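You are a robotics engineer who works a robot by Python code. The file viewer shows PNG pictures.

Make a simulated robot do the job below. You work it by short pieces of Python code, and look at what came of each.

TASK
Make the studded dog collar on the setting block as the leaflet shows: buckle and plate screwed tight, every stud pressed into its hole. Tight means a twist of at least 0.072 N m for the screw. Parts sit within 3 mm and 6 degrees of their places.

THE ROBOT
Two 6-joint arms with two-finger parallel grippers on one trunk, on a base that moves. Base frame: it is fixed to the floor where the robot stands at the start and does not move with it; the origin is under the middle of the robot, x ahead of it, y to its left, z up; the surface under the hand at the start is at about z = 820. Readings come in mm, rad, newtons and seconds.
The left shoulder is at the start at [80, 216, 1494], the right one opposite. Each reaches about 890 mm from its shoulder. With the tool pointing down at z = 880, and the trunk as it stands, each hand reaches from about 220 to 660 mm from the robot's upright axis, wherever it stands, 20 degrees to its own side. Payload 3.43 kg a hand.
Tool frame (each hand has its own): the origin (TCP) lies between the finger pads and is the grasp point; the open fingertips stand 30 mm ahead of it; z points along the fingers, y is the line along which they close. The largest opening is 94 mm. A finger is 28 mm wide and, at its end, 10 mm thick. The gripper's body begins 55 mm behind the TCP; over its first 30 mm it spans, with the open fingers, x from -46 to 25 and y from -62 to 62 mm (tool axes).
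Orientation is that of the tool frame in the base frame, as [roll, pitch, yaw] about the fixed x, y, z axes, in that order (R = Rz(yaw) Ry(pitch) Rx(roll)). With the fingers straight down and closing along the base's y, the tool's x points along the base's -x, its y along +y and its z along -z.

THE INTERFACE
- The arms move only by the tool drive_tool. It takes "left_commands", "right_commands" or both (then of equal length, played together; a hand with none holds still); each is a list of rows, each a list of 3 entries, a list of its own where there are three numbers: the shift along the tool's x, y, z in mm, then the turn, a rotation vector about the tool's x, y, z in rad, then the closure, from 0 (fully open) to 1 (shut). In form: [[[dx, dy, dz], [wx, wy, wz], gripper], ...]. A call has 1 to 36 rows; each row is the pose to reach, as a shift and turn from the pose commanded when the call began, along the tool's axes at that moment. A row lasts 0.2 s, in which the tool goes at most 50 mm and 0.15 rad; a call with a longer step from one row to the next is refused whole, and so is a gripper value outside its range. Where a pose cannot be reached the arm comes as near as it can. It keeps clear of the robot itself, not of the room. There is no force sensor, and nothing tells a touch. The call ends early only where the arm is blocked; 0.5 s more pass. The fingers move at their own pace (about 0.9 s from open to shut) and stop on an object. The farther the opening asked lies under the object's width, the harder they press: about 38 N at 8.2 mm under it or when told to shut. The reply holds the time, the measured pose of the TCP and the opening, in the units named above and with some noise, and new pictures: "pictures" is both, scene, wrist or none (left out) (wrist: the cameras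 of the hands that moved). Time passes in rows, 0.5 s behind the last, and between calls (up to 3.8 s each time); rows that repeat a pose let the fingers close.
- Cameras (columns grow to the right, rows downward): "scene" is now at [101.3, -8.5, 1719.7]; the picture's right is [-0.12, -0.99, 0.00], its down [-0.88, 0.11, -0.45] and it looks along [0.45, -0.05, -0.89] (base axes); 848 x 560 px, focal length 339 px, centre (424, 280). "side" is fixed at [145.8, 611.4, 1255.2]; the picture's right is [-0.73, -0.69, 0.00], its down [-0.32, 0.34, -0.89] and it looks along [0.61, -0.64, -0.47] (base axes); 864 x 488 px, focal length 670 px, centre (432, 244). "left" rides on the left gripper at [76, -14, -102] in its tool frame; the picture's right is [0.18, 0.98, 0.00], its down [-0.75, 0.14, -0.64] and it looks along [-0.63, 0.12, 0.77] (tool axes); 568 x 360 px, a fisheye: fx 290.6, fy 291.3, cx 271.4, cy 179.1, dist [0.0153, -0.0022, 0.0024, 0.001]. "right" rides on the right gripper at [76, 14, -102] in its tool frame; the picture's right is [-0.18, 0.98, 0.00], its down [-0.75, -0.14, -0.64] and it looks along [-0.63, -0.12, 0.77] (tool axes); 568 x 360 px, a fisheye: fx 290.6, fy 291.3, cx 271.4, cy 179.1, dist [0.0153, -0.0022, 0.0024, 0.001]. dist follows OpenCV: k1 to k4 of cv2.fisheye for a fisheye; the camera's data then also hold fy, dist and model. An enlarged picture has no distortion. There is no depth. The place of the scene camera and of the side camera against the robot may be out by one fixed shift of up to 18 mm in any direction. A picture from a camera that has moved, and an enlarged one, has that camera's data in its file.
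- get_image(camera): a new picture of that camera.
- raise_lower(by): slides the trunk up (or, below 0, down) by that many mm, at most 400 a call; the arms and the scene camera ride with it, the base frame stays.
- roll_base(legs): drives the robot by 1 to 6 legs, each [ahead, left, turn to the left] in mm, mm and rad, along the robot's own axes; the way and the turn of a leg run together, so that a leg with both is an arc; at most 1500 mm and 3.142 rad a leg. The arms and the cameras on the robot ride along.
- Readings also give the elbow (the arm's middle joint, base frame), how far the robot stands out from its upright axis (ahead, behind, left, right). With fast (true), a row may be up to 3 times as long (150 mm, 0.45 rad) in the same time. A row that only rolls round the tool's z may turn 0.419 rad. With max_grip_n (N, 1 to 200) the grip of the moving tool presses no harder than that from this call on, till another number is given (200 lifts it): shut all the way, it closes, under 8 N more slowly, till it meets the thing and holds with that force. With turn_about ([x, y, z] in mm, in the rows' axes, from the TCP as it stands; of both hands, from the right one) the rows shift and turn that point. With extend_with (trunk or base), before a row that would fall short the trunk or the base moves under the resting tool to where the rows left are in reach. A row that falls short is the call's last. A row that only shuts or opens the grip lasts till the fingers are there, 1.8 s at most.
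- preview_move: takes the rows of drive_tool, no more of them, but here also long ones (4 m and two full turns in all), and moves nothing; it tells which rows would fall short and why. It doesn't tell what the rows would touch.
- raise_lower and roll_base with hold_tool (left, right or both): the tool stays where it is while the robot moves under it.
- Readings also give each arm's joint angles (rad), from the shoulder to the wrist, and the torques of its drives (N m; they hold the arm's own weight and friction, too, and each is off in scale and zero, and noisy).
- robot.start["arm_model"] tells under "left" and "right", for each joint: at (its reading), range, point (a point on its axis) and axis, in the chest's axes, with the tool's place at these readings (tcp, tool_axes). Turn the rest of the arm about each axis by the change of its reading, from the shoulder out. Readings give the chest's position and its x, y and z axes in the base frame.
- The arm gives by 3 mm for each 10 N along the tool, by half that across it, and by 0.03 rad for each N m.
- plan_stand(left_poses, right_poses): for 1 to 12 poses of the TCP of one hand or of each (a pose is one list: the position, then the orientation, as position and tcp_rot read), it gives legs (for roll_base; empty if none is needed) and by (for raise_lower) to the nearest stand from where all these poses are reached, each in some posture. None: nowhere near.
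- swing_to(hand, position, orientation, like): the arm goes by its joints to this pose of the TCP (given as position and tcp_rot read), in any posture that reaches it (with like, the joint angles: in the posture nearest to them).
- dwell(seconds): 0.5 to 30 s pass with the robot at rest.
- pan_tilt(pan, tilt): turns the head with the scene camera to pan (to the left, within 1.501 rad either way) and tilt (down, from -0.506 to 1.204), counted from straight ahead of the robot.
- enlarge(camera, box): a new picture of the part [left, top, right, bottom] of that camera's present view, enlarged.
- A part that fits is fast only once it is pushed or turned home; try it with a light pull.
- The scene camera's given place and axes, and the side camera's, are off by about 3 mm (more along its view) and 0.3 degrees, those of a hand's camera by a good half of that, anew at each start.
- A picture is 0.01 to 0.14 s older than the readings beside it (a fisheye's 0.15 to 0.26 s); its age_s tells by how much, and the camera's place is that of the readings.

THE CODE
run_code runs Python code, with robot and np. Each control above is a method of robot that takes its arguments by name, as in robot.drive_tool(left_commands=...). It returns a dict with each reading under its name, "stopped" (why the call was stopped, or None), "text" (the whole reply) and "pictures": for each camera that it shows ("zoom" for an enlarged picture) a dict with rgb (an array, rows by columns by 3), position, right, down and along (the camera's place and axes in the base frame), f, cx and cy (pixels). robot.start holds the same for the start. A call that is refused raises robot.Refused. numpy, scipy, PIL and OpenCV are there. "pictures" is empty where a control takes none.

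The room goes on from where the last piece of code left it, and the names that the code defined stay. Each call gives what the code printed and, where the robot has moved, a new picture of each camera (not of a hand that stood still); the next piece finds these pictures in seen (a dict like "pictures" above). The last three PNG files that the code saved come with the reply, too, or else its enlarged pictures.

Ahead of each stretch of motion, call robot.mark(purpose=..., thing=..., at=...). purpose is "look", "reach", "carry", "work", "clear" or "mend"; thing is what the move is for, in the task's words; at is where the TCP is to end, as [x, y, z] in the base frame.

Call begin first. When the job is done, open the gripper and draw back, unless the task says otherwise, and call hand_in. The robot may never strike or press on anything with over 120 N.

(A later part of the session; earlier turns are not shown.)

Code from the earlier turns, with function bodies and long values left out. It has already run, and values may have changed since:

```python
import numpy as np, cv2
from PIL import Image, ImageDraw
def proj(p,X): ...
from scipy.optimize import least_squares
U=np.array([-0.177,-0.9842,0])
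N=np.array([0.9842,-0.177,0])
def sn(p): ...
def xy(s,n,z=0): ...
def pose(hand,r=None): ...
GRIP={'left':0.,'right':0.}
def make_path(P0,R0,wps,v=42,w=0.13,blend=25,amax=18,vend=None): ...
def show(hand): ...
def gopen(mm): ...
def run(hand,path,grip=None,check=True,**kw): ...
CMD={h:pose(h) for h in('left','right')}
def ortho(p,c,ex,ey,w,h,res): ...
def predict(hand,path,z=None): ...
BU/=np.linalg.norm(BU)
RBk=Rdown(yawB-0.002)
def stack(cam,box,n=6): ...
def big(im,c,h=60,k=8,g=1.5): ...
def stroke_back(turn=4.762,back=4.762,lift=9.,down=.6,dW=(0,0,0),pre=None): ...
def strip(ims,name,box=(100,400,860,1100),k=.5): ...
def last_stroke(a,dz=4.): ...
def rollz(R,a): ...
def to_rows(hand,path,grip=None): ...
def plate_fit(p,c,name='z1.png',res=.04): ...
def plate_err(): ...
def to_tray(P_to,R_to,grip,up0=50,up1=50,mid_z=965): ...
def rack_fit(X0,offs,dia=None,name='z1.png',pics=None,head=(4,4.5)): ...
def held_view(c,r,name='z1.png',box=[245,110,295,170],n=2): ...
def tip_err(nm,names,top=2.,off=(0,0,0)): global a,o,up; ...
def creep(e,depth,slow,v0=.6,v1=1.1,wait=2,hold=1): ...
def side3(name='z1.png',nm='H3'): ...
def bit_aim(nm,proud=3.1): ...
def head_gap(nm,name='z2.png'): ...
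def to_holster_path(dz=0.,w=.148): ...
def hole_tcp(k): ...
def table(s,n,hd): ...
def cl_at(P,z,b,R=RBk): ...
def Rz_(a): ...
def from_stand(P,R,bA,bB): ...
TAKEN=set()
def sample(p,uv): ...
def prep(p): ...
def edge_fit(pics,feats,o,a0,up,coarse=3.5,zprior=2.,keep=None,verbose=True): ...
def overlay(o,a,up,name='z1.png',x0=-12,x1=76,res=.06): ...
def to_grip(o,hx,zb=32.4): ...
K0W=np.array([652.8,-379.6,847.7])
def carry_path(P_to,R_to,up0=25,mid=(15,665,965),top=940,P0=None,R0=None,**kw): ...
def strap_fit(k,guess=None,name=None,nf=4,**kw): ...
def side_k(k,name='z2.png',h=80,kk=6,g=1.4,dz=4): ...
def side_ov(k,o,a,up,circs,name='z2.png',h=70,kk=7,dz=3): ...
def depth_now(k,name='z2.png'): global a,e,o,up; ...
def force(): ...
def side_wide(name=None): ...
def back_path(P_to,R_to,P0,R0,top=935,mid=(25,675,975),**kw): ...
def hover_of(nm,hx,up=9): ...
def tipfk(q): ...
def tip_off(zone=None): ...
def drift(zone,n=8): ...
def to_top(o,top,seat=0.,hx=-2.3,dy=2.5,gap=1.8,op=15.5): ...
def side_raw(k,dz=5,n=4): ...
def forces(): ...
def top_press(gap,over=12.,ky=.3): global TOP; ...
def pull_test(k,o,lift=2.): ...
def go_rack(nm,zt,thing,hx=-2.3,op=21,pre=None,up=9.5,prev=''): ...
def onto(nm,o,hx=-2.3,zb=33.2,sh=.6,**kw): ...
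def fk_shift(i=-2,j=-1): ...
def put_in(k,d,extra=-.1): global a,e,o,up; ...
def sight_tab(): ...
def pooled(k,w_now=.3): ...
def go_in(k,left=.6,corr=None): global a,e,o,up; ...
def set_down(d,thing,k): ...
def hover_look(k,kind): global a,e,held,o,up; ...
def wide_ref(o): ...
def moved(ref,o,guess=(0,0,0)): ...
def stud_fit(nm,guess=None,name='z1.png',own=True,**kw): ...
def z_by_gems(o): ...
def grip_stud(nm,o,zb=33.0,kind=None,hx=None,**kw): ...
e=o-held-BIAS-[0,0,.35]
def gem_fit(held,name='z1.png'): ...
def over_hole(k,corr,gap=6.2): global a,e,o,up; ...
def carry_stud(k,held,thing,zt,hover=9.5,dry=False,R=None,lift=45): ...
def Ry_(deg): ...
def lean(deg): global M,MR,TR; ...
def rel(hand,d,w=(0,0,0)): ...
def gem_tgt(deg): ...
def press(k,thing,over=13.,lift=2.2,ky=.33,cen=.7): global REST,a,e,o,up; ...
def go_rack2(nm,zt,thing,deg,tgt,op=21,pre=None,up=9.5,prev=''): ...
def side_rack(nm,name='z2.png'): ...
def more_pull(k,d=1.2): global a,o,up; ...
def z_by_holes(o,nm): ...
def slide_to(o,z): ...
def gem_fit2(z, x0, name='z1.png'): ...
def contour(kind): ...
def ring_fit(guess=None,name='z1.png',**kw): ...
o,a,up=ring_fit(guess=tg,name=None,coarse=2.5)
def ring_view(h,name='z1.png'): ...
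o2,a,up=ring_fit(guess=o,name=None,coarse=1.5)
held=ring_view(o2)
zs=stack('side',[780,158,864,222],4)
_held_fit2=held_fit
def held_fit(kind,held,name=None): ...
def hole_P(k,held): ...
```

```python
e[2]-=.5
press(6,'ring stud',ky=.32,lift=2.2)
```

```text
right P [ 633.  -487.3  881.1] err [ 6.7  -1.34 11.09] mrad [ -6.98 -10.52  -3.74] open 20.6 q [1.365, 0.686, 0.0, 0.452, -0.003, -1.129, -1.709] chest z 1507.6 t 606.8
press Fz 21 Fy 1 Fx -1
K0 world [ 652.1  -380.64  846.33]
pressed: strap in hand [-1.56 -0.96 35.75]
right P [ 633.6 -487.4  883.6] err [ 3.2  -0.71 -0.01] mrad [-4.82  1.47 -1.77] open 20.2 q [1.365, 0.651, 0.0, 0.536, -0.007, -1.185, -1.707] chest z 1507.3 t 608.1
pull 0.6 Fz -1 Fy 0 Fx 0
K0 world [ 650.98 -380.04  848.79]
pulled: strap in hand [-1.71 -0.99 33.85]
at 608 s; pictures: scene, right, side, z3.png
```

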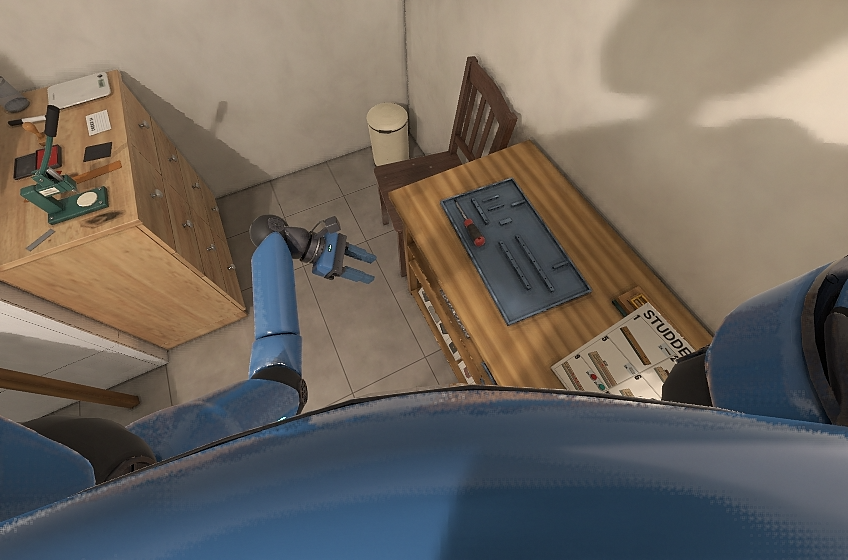

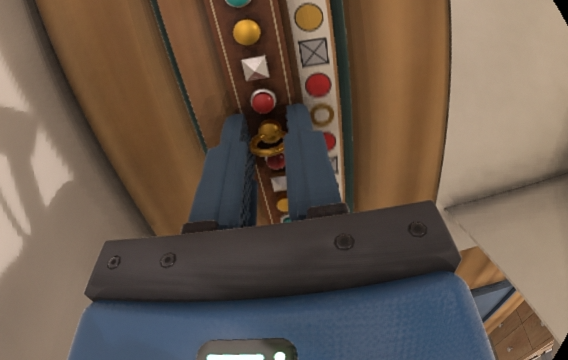

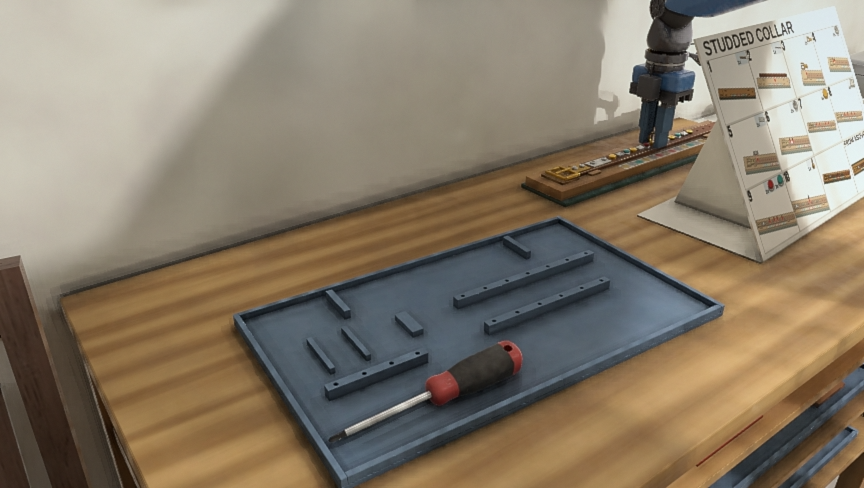

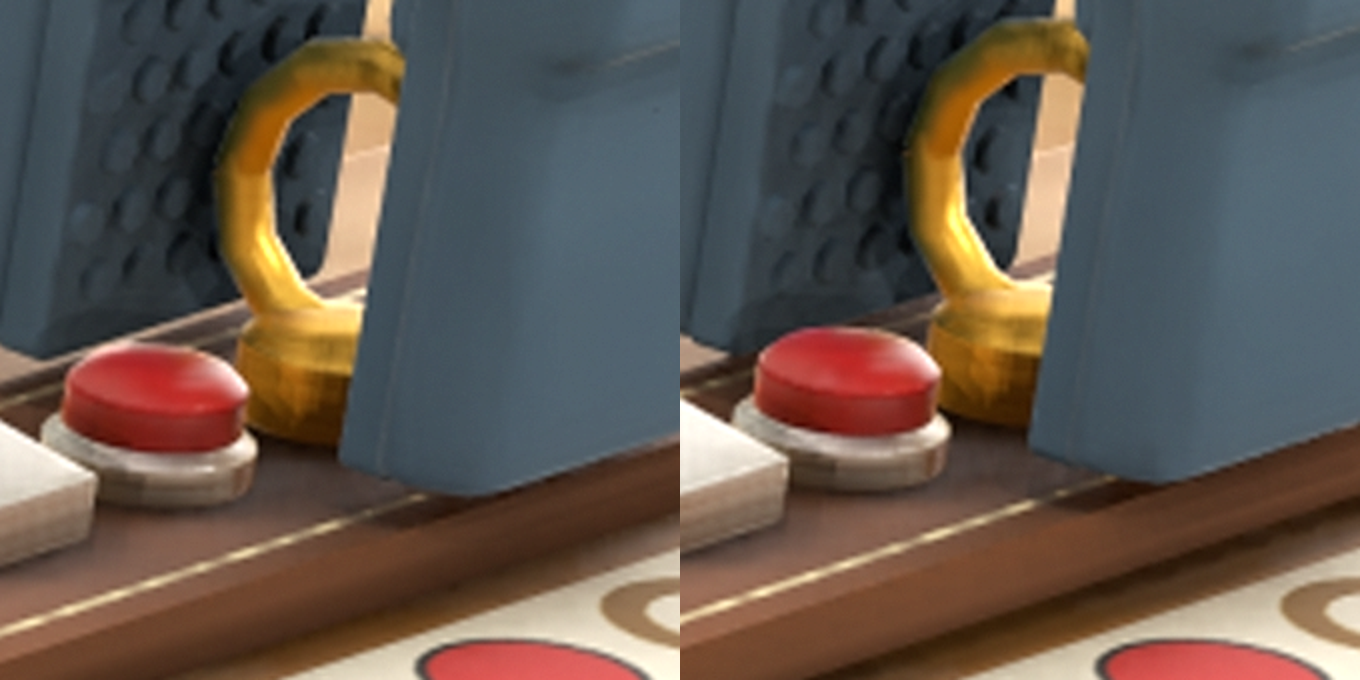

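```python
p=stack('side',[590,112,720,186],3)
print(p['rgb'].shape)
Image.fromarray(np.clip(p['rgb'],0,255).astype(np.uint8)).resize((1300,740),Image.LANCZOS).save('z1.png')
h2=ring_view(np.array(held)-[0,0,2.5],'z2.png')
o,a,up=strap_fit(6,guess=o,coarse=1.5,zprior=4,verbose=False); print(o,a,up)
```

```text
(488, 864, 3)
held [-1.84 -1.08 34.39] mad 0.01802242377802951
K0 world [ 650.98 -380.04  848.81]
[-1.7  -0.99 33.82] [ 1.   -0.01  0.01] [ 0.01  0.   -1.  ]
at 608 s; pictures: z1.png, z2.png
```

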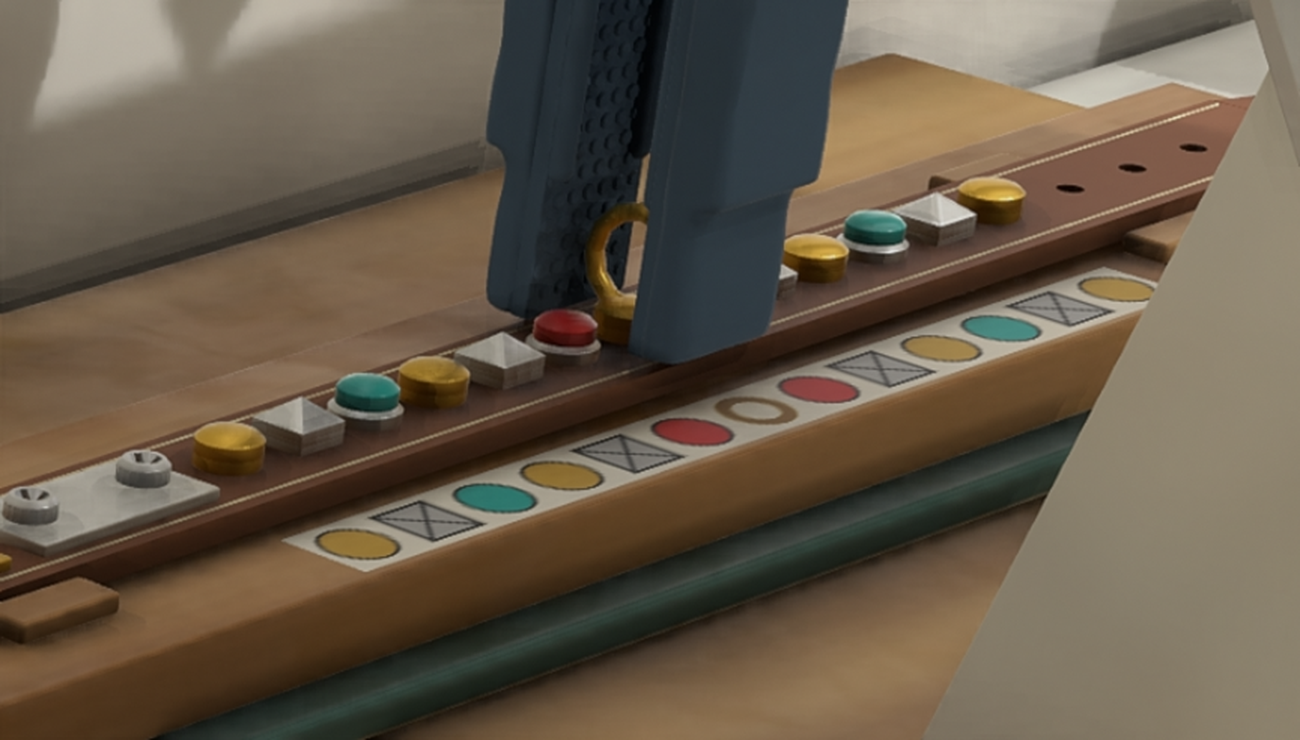

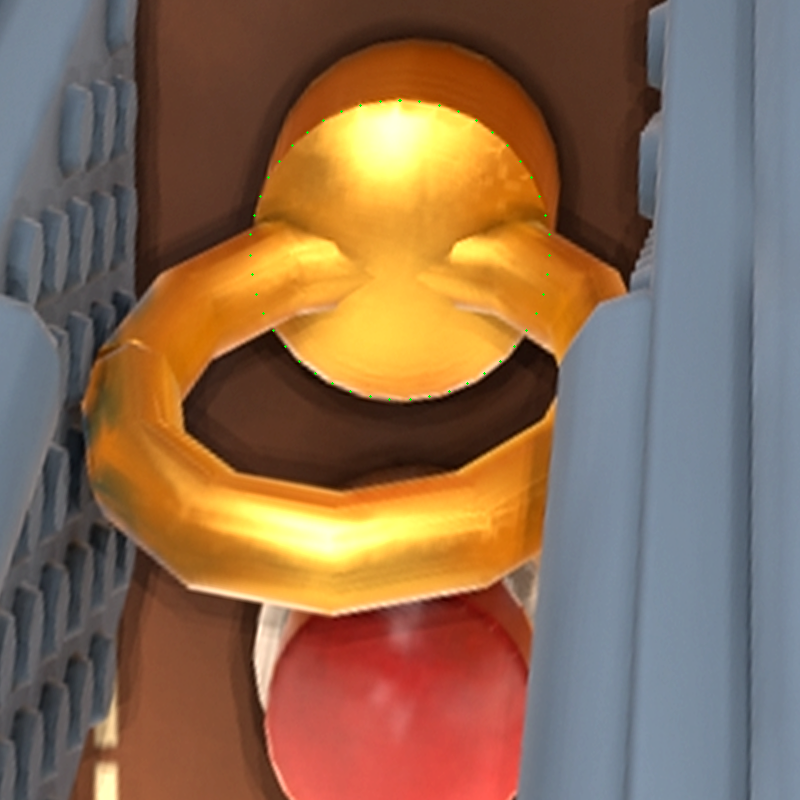

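```python
d=np.array([0,0,1.4])
robot.mark(purpose="clear",thing="ring stud",at=list(map(float,CMD['right'][0]-[0,0,d[2]])))
z1,c1=side_raw(6,n=2); s1=np.array(big(z1['rgb'],c1,170,2))
run('right',[rel('right',d*.6),rel('right',d),rel('right',d)],[1,1,gopen(33)]); show('right'); print(forces())
z2,c2=side_raw(6,n=2); Image.fromarray(np.hstack([s1,big(z2['rgb'],c2,170,2)])).save('z3.png')
p=stack('side',[590,112,720,186],3)
Image.fromarray(p['rgb']).resize((1300,740),Image.LANCZOS).save('z1.png')
print(sn(CMD['right'][0]), pose('left'))
```

```text
right P [ 632.8 -488.5  882. ] err [ 2.4  -1.81 -0.21] mrad [-4.82  1.47 -1.77] open 33.2 q [1.367, 0.654, 0.0, 0.531, -0.005, -1.182, -1.709] chest z 1507.4 t 609.2
Fz 1 Fy 0 Fx 0
[367.42 706.58] (array([  67.1,  195.6, 1047.3]), array([[ 0.49, -0.61,  0.62],
       [-0.38, -0.79, -0.48],
       [ 0.79, -0.  , -0.61]]))
at 609 s; pictures: scene, right, side, z3.png, z1.png
```

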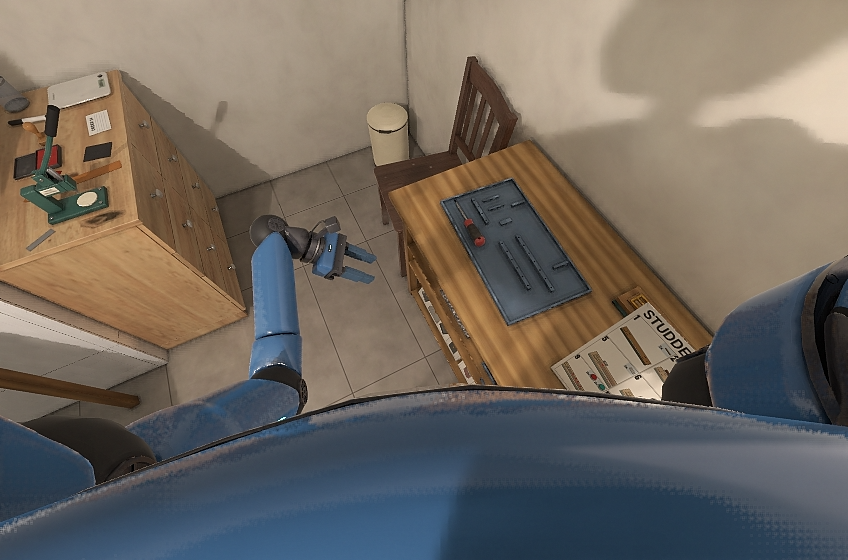

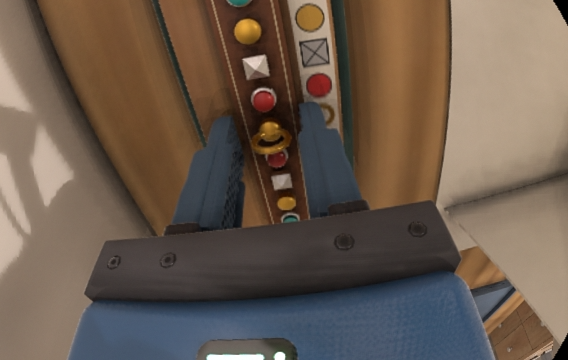

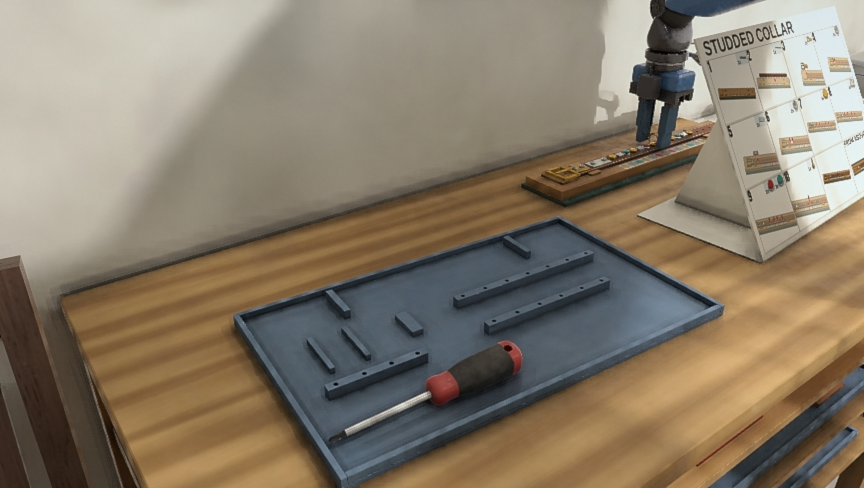

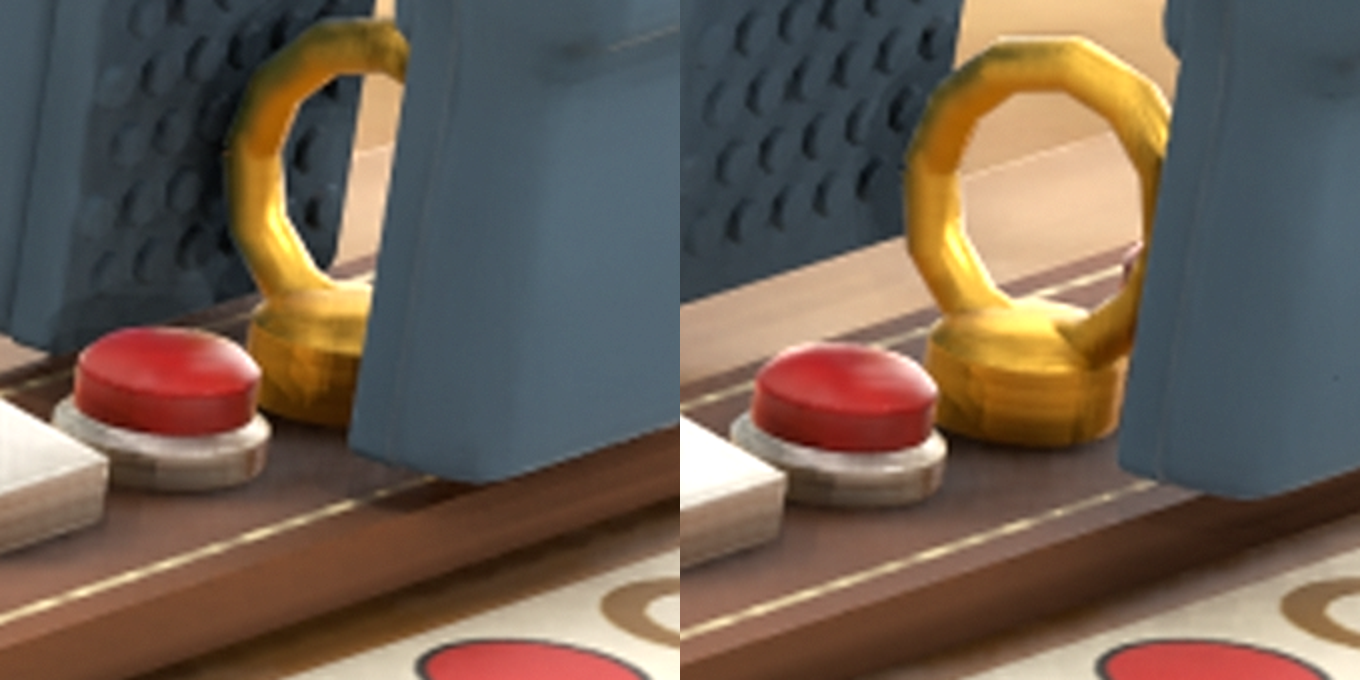

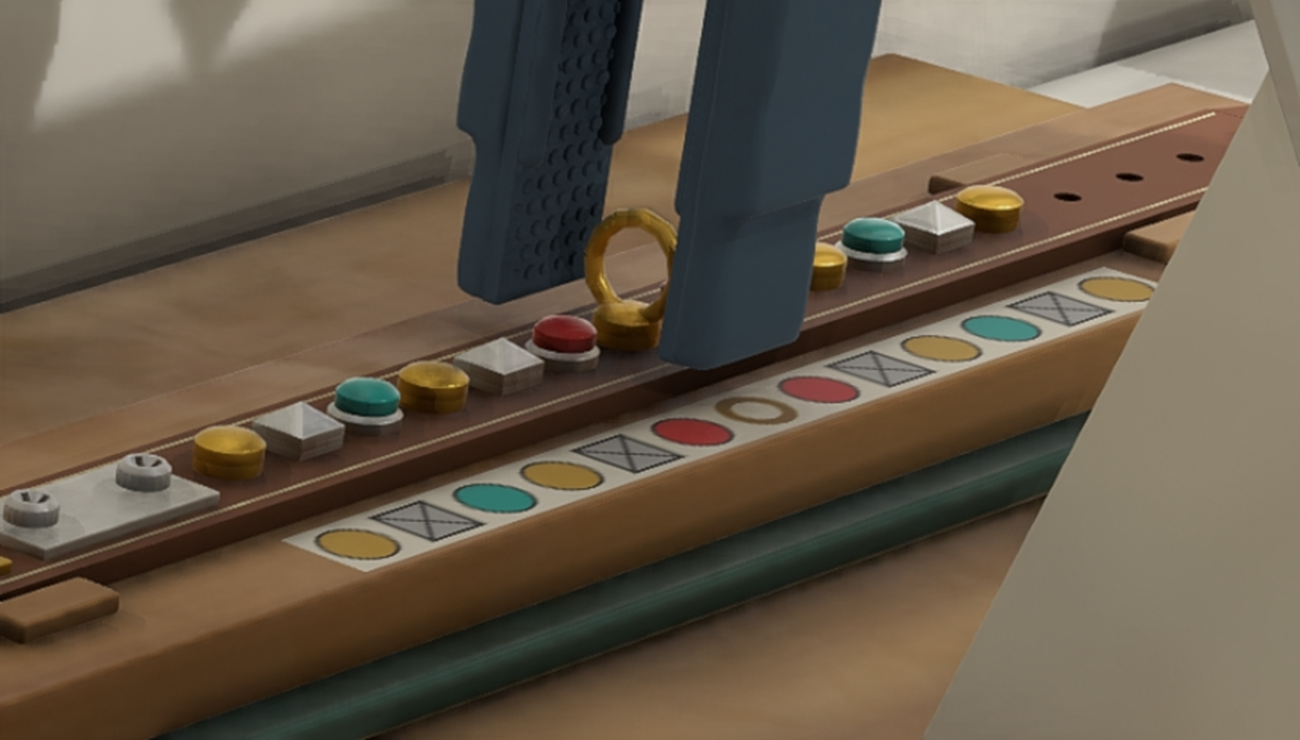

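```python
P0,R0=CMD['right']; s0=sn(P0)
for tgt in (np.array([P0[0],P0[1],1000.]),xy(s0[0]-20,s0[1]-4,1010),xy(s0[0]-40,s0[1]-8,1020)):
    path=make_path(P0,R0,[(np.array([P0[0],P0[1],935.]),None),(tgt,None)],blend=20,amax=12,vend=10)
    print(tgt,predict('right',path)[0])
    print(robot.preview_move(right_commands=to_rows('right',path,[GRIP['right']]*len(path)))['text'][:200])
```

```text
[ 630.4  -486.69 1000.  ] [(21, np.float64(0.0), np.float64(0.61)), (24, np.float64(0.0), np.float64(0.74)), (32, np.float64(0.0), np.float64(0.89)), (44, np.float64(0.0), np.float64(1.02)), (54, np.float64(0.0), np.float64(1.11)), (60, np.float64(0.0), np.float64(1.15)), (62, np.float64(0.0), np.float64(1.17))]
every row is in reach
[ 629.99 -466.29 1010.  ] [(21, np.float64(0.0), np.float64(0.62)), (24, np.float64(0.0), np.float64(0.76)), (34, np.float64(0.0), np.float64(0.92)), (46, np.float64(0.0), np.float64(1.07)), (56, np.float64(0.0), np.float64(1.16)), (62, np.float64(0.0), np.float64(1.21)), (65, np.float64(0.0), np.float64(1.24))]
every row is in reach
[ 629.59 -445.9  1020.  ] [(22, np.float64(0.0), np.float64(0.63)), (25, np.float64(0.0), np.float64(0.78)), (36, np.float64(0.0), np.float64(0.96)), (49, np.float64(0.0), np.float64(1.12)), (59, np.float64(0.0), np.float64(1.22)), (65, np.float64(0.0), np.float64(1.27)), (68, np.float64(0.0), np.float64(1.29))]
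every row is in reach
at 609 s; pictures: scene, side
```

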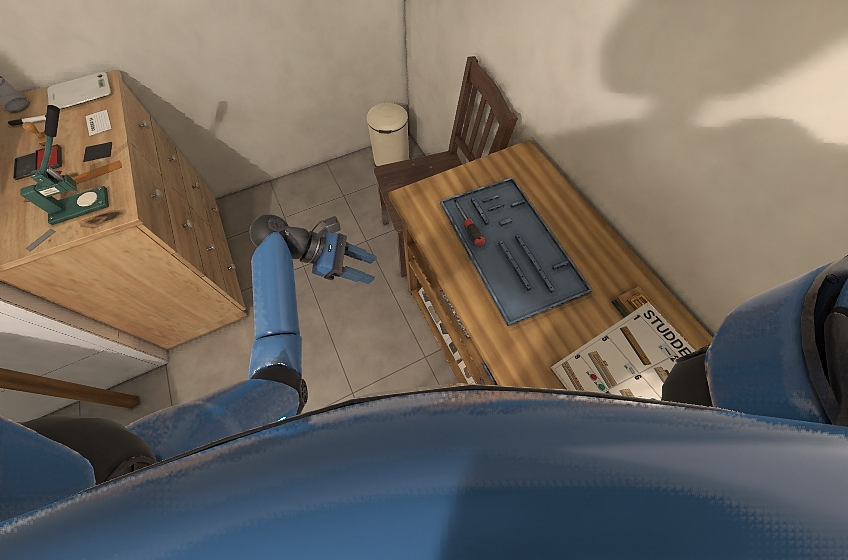

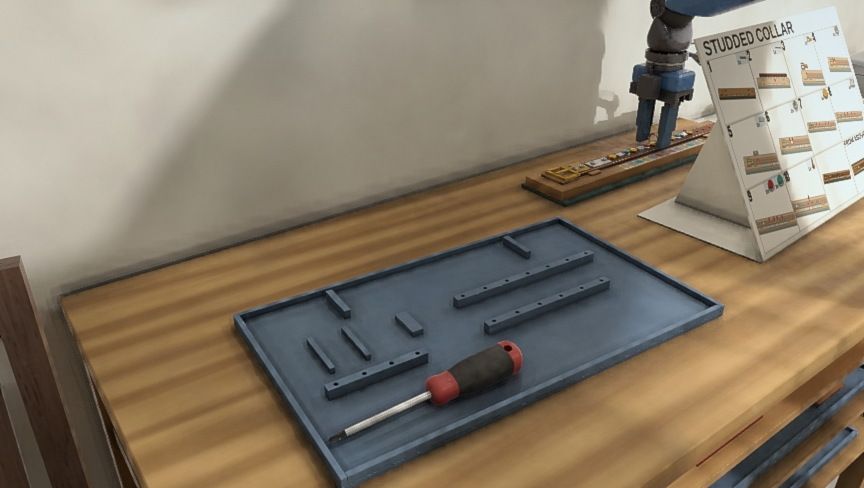

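```python
tgt=xy(s0[0]-40,s0[1]-8,1020)
path=make_path(P0,R0,[(np.array([P0[0],P0[1],935.]),None),(tgt,None)],blend=20,amax=12,vend=10)
robot.mark(purpose="clear",thing="studded dog collar",at=list(map(float,tgt)))
g0=GRIP['right']; g=[g0,g0]+list(np.linspace(g0,0,len(path)-1)[1:])
run('right',path,g); show('right'); print(forces())
p=stack('side',[535,112,725,196],3); Image.fromarray(p['rgb']).resize((1520,int(1520*p['rgb'].shape[0]/p['rgb'].shape[1])),Image.LANCZOS).save('z1.png')
p=stack('side',[530,150,620,200],3); q=stack('side',[640,112,730,162],3); Image.fromarray(np.vstack([p['rgb'],q['rgb']])).save('z2.png')
p=stack('side',[770,130,864,235],3); Image.fromarray(p['rgb']).save('z3.png')
```

```text
right P [ 630.7 -446.7 1019.2] err [ 1.11 -0.8  -0.8 ] mrad [ 0.28  1.57 -2.76] open 93.8 q [1.292, 0.475, 0.0, 1.283, -0.002, -1.759, -1.635] chest z 1507.4 t 611.2
Fz 3 Fy 0 Fx 0
at 611 s; pictures: scene, right, side, z1.png, z2.png, z3.png
```

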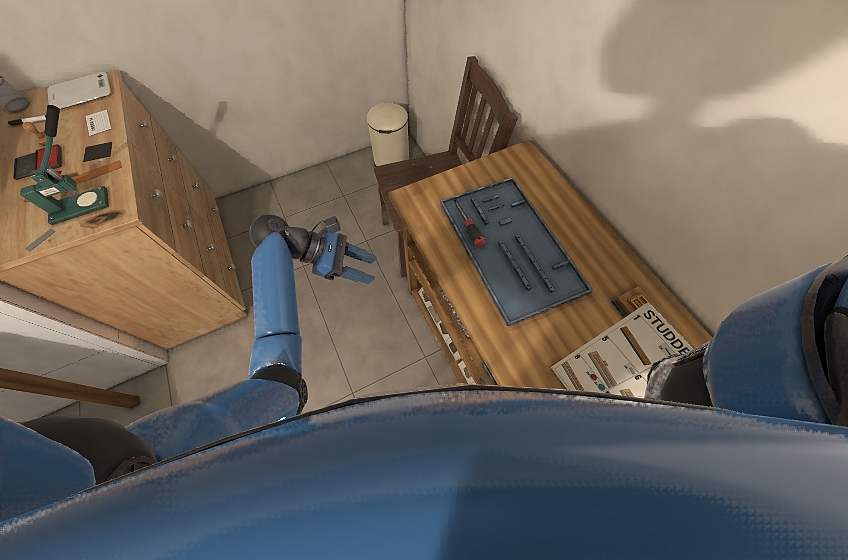

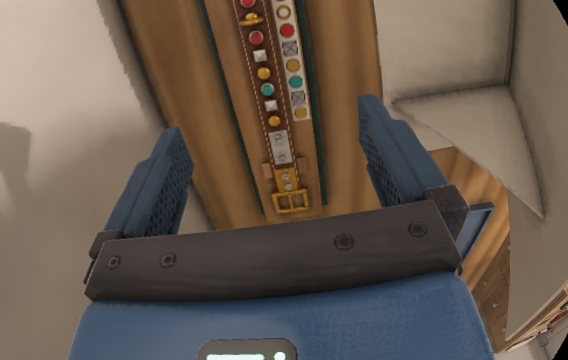

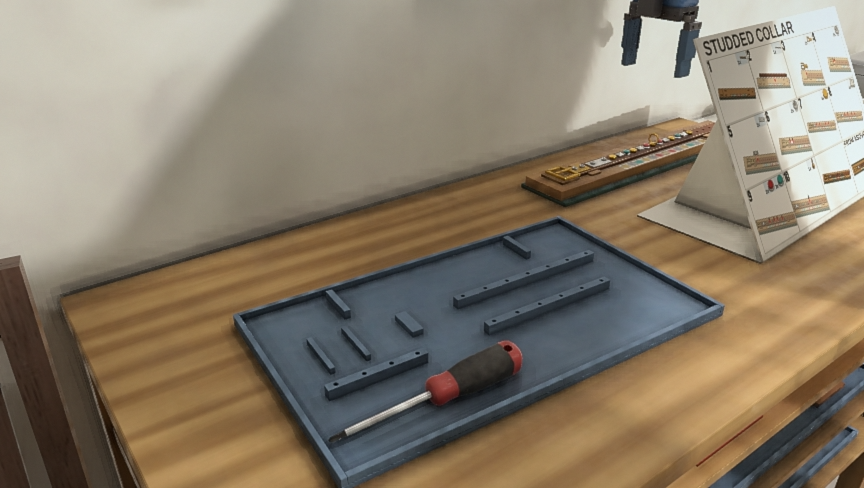

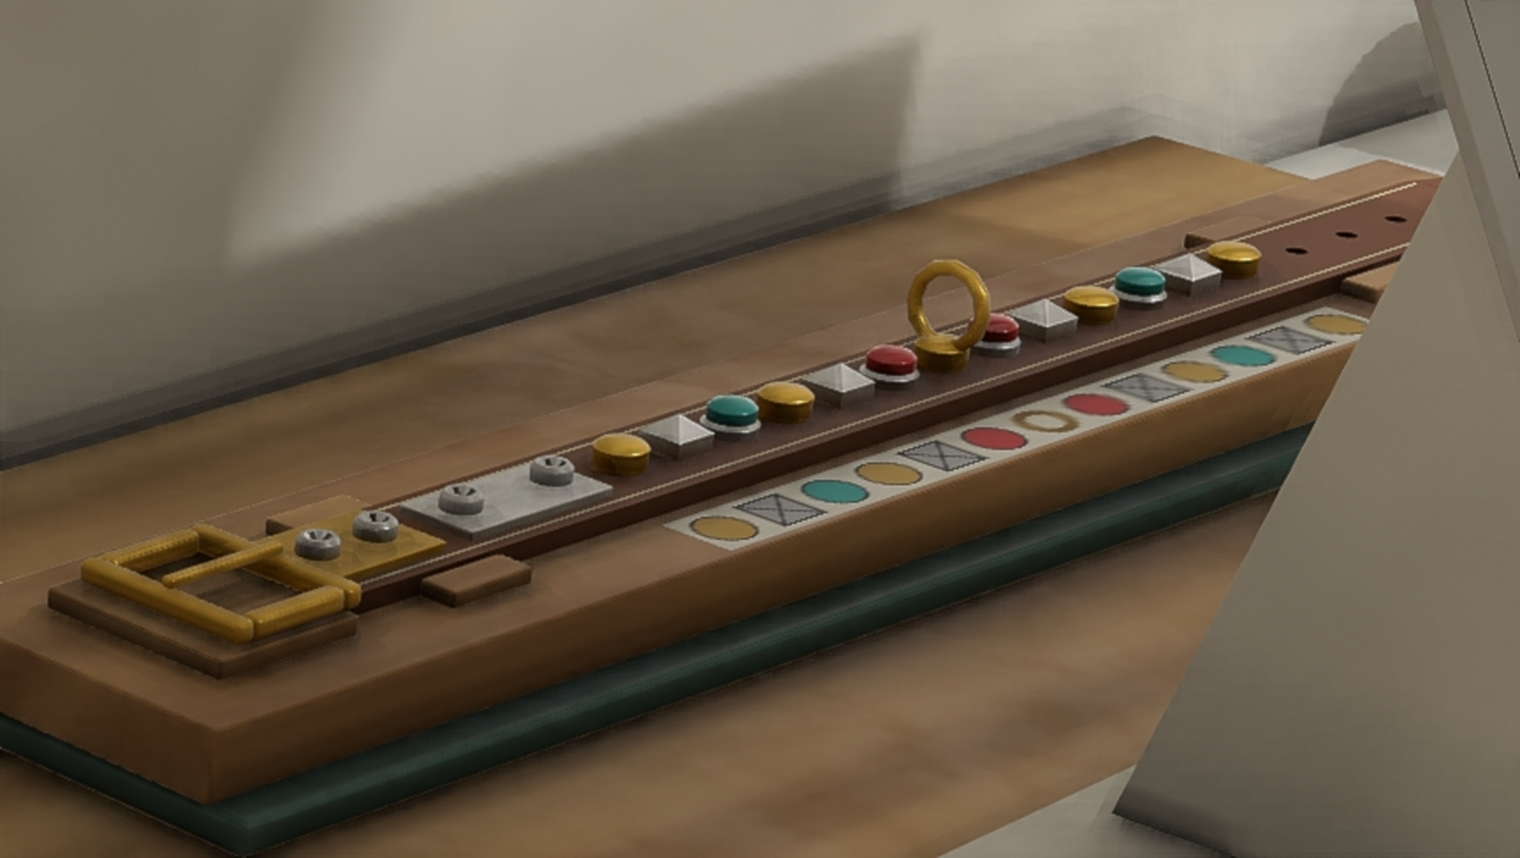

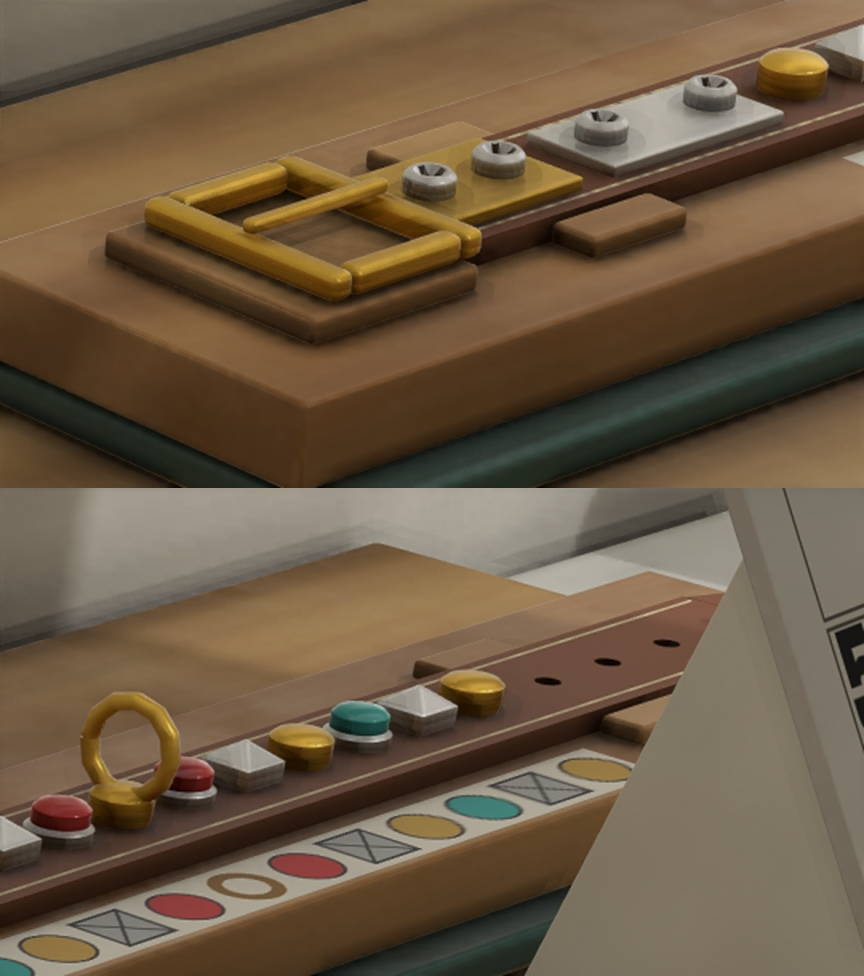

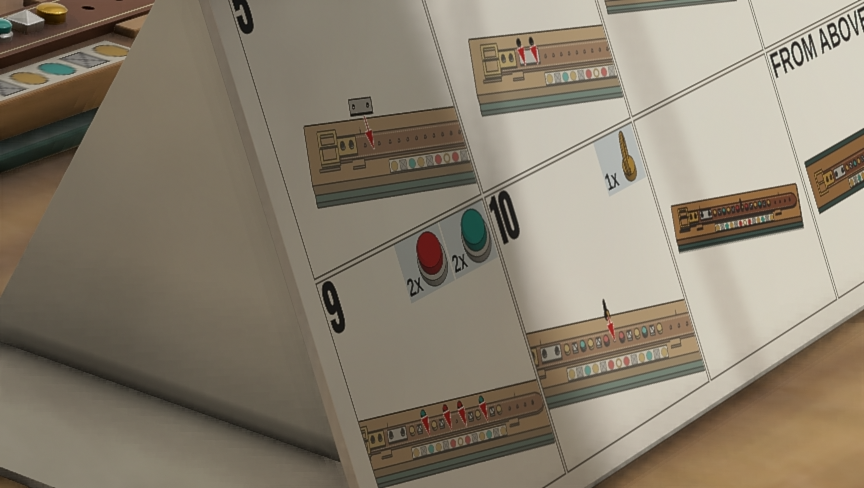

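```python
p=stack('right',[215,0,335,120],3); q=stack('right',[225,105,345,225],3)
ims=[]
for pp,c in((p,4),(q,-3)):
    qq=prep(pp)
    ims.append(pp['rgb'])
Image.fromarray(np.hstack(ims)).resize((1400,int(1400*ims[0].shape[0]/(2*ims[0].shape[1]))),Image.LANCZOS).save('z1.png')
```

```text
at 611 s; pictures: z1.png
```

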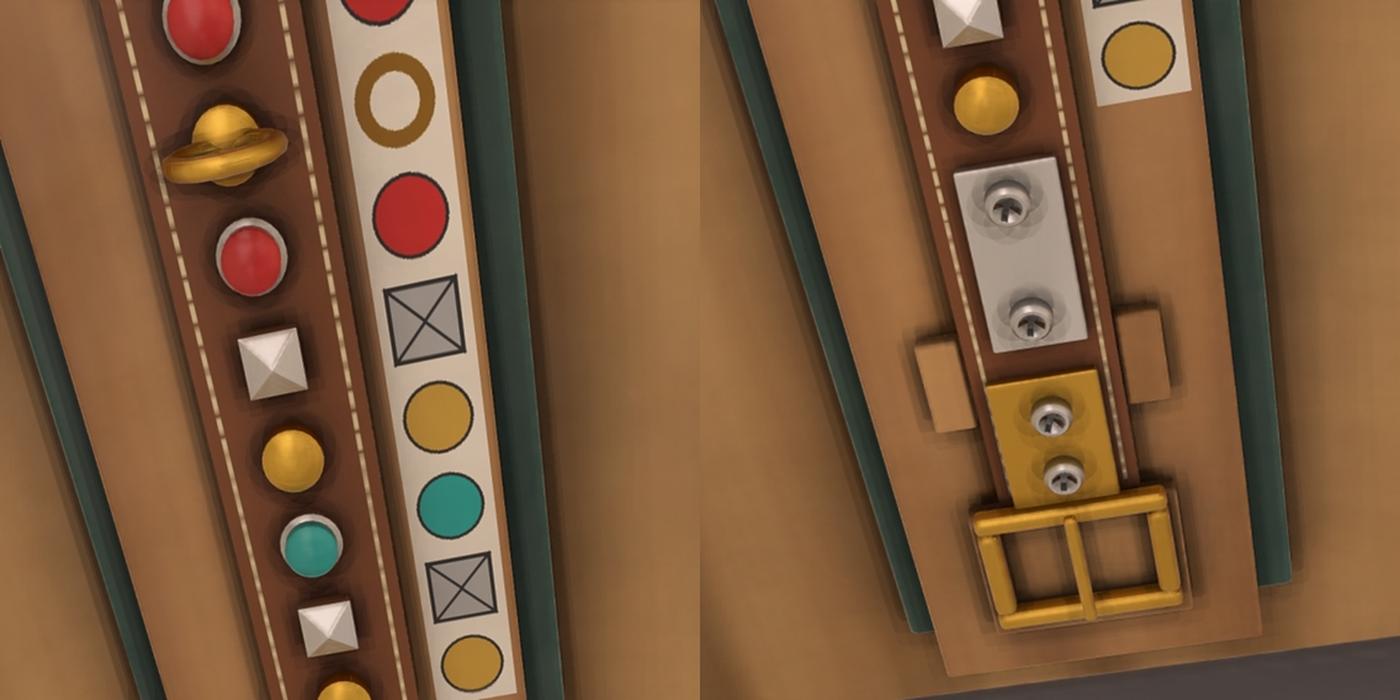

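```python
c6=np.array([632.,-487.,847.5]); Ux=np.array(U,float); Nx=np.array(N,float)
if len(Ux)==2: Ux=np.r_[Ux,0]; Nx=np.r_[Nx,0]
def grid(im,st=50):
    im=np.clip(im*1.2,0,255).astype(np.uint8).copy()
    for x in range(0,im.shape[1],st): im[::4,x]=(0,255,0)
    for y in range(0,im.shape[0],st): im[y,::4]=(0,255,0)
    return im
A=grid(ortho(p,c6-Ux*40+[0,0,4],Ux,-Nx,1400,600,.08))
B=grid(ortho(q,c6-Ux*165+[0,0,2],Ux,-Nx,1400,700,.1))
Image.fromarray(np.vstack([A,B])).save('z1.png')
```

```text
at 611 s; pictures: z1.png
```

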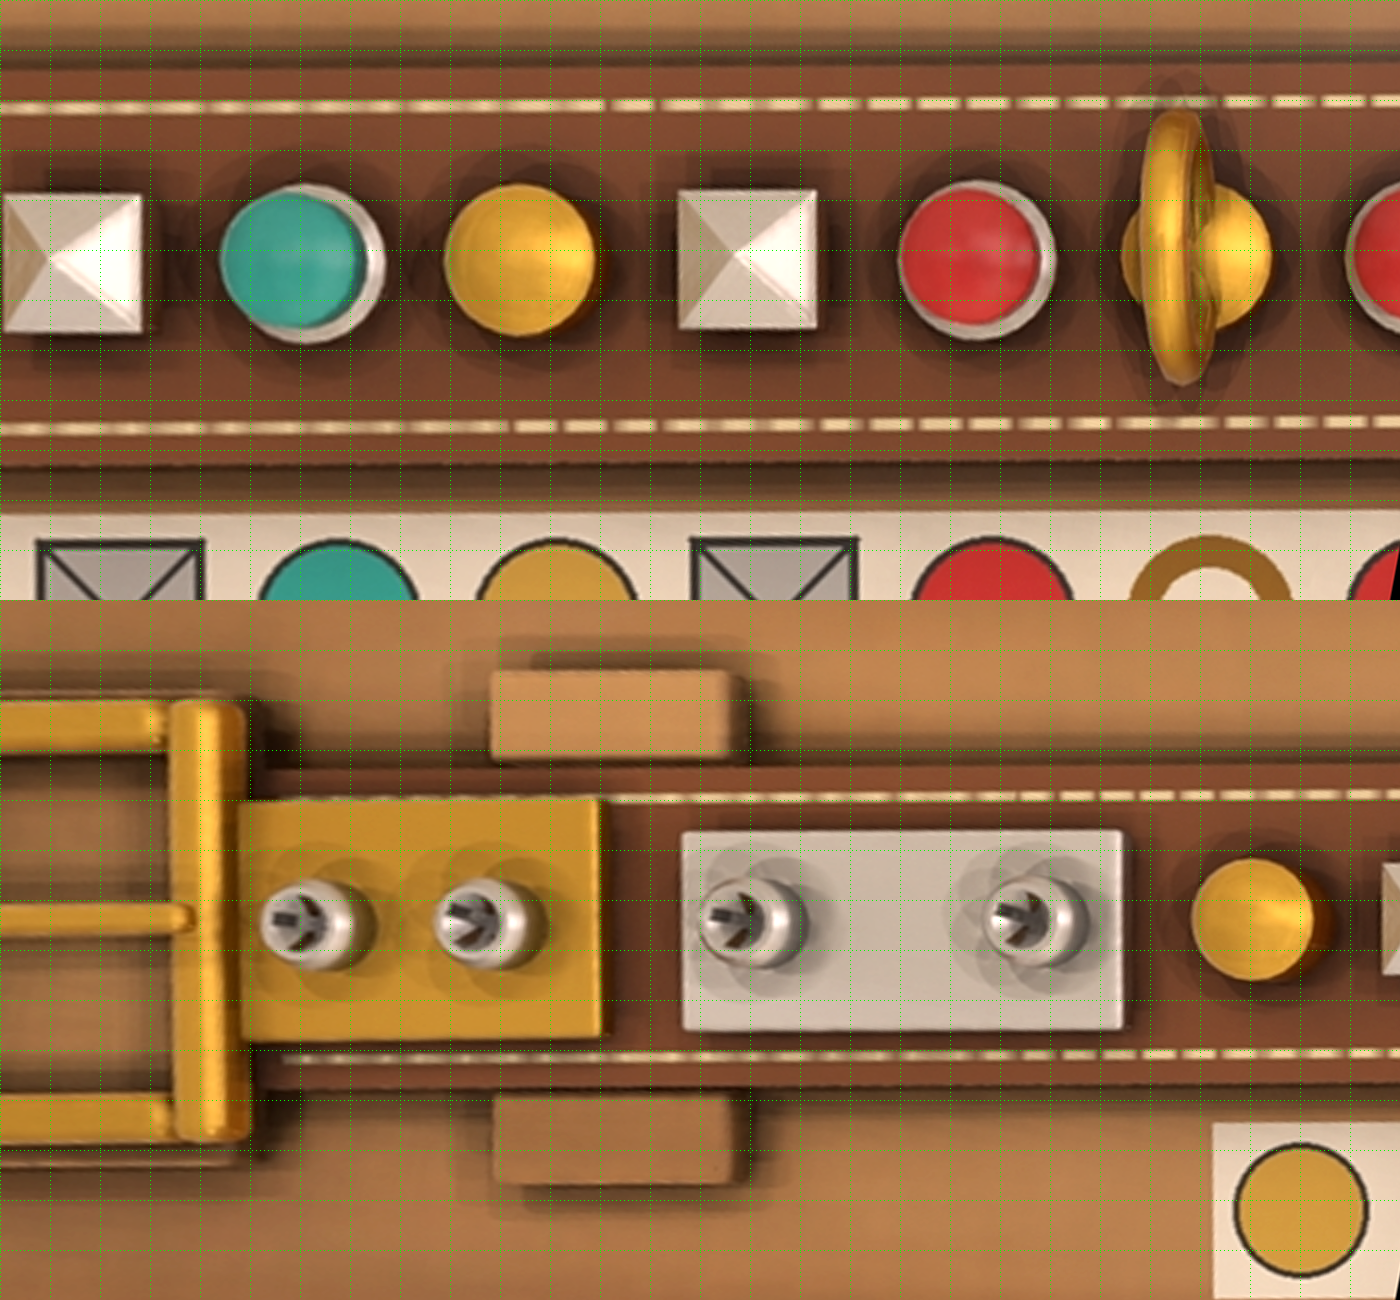

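Request:
hand_in()

```text
Handed in.
```

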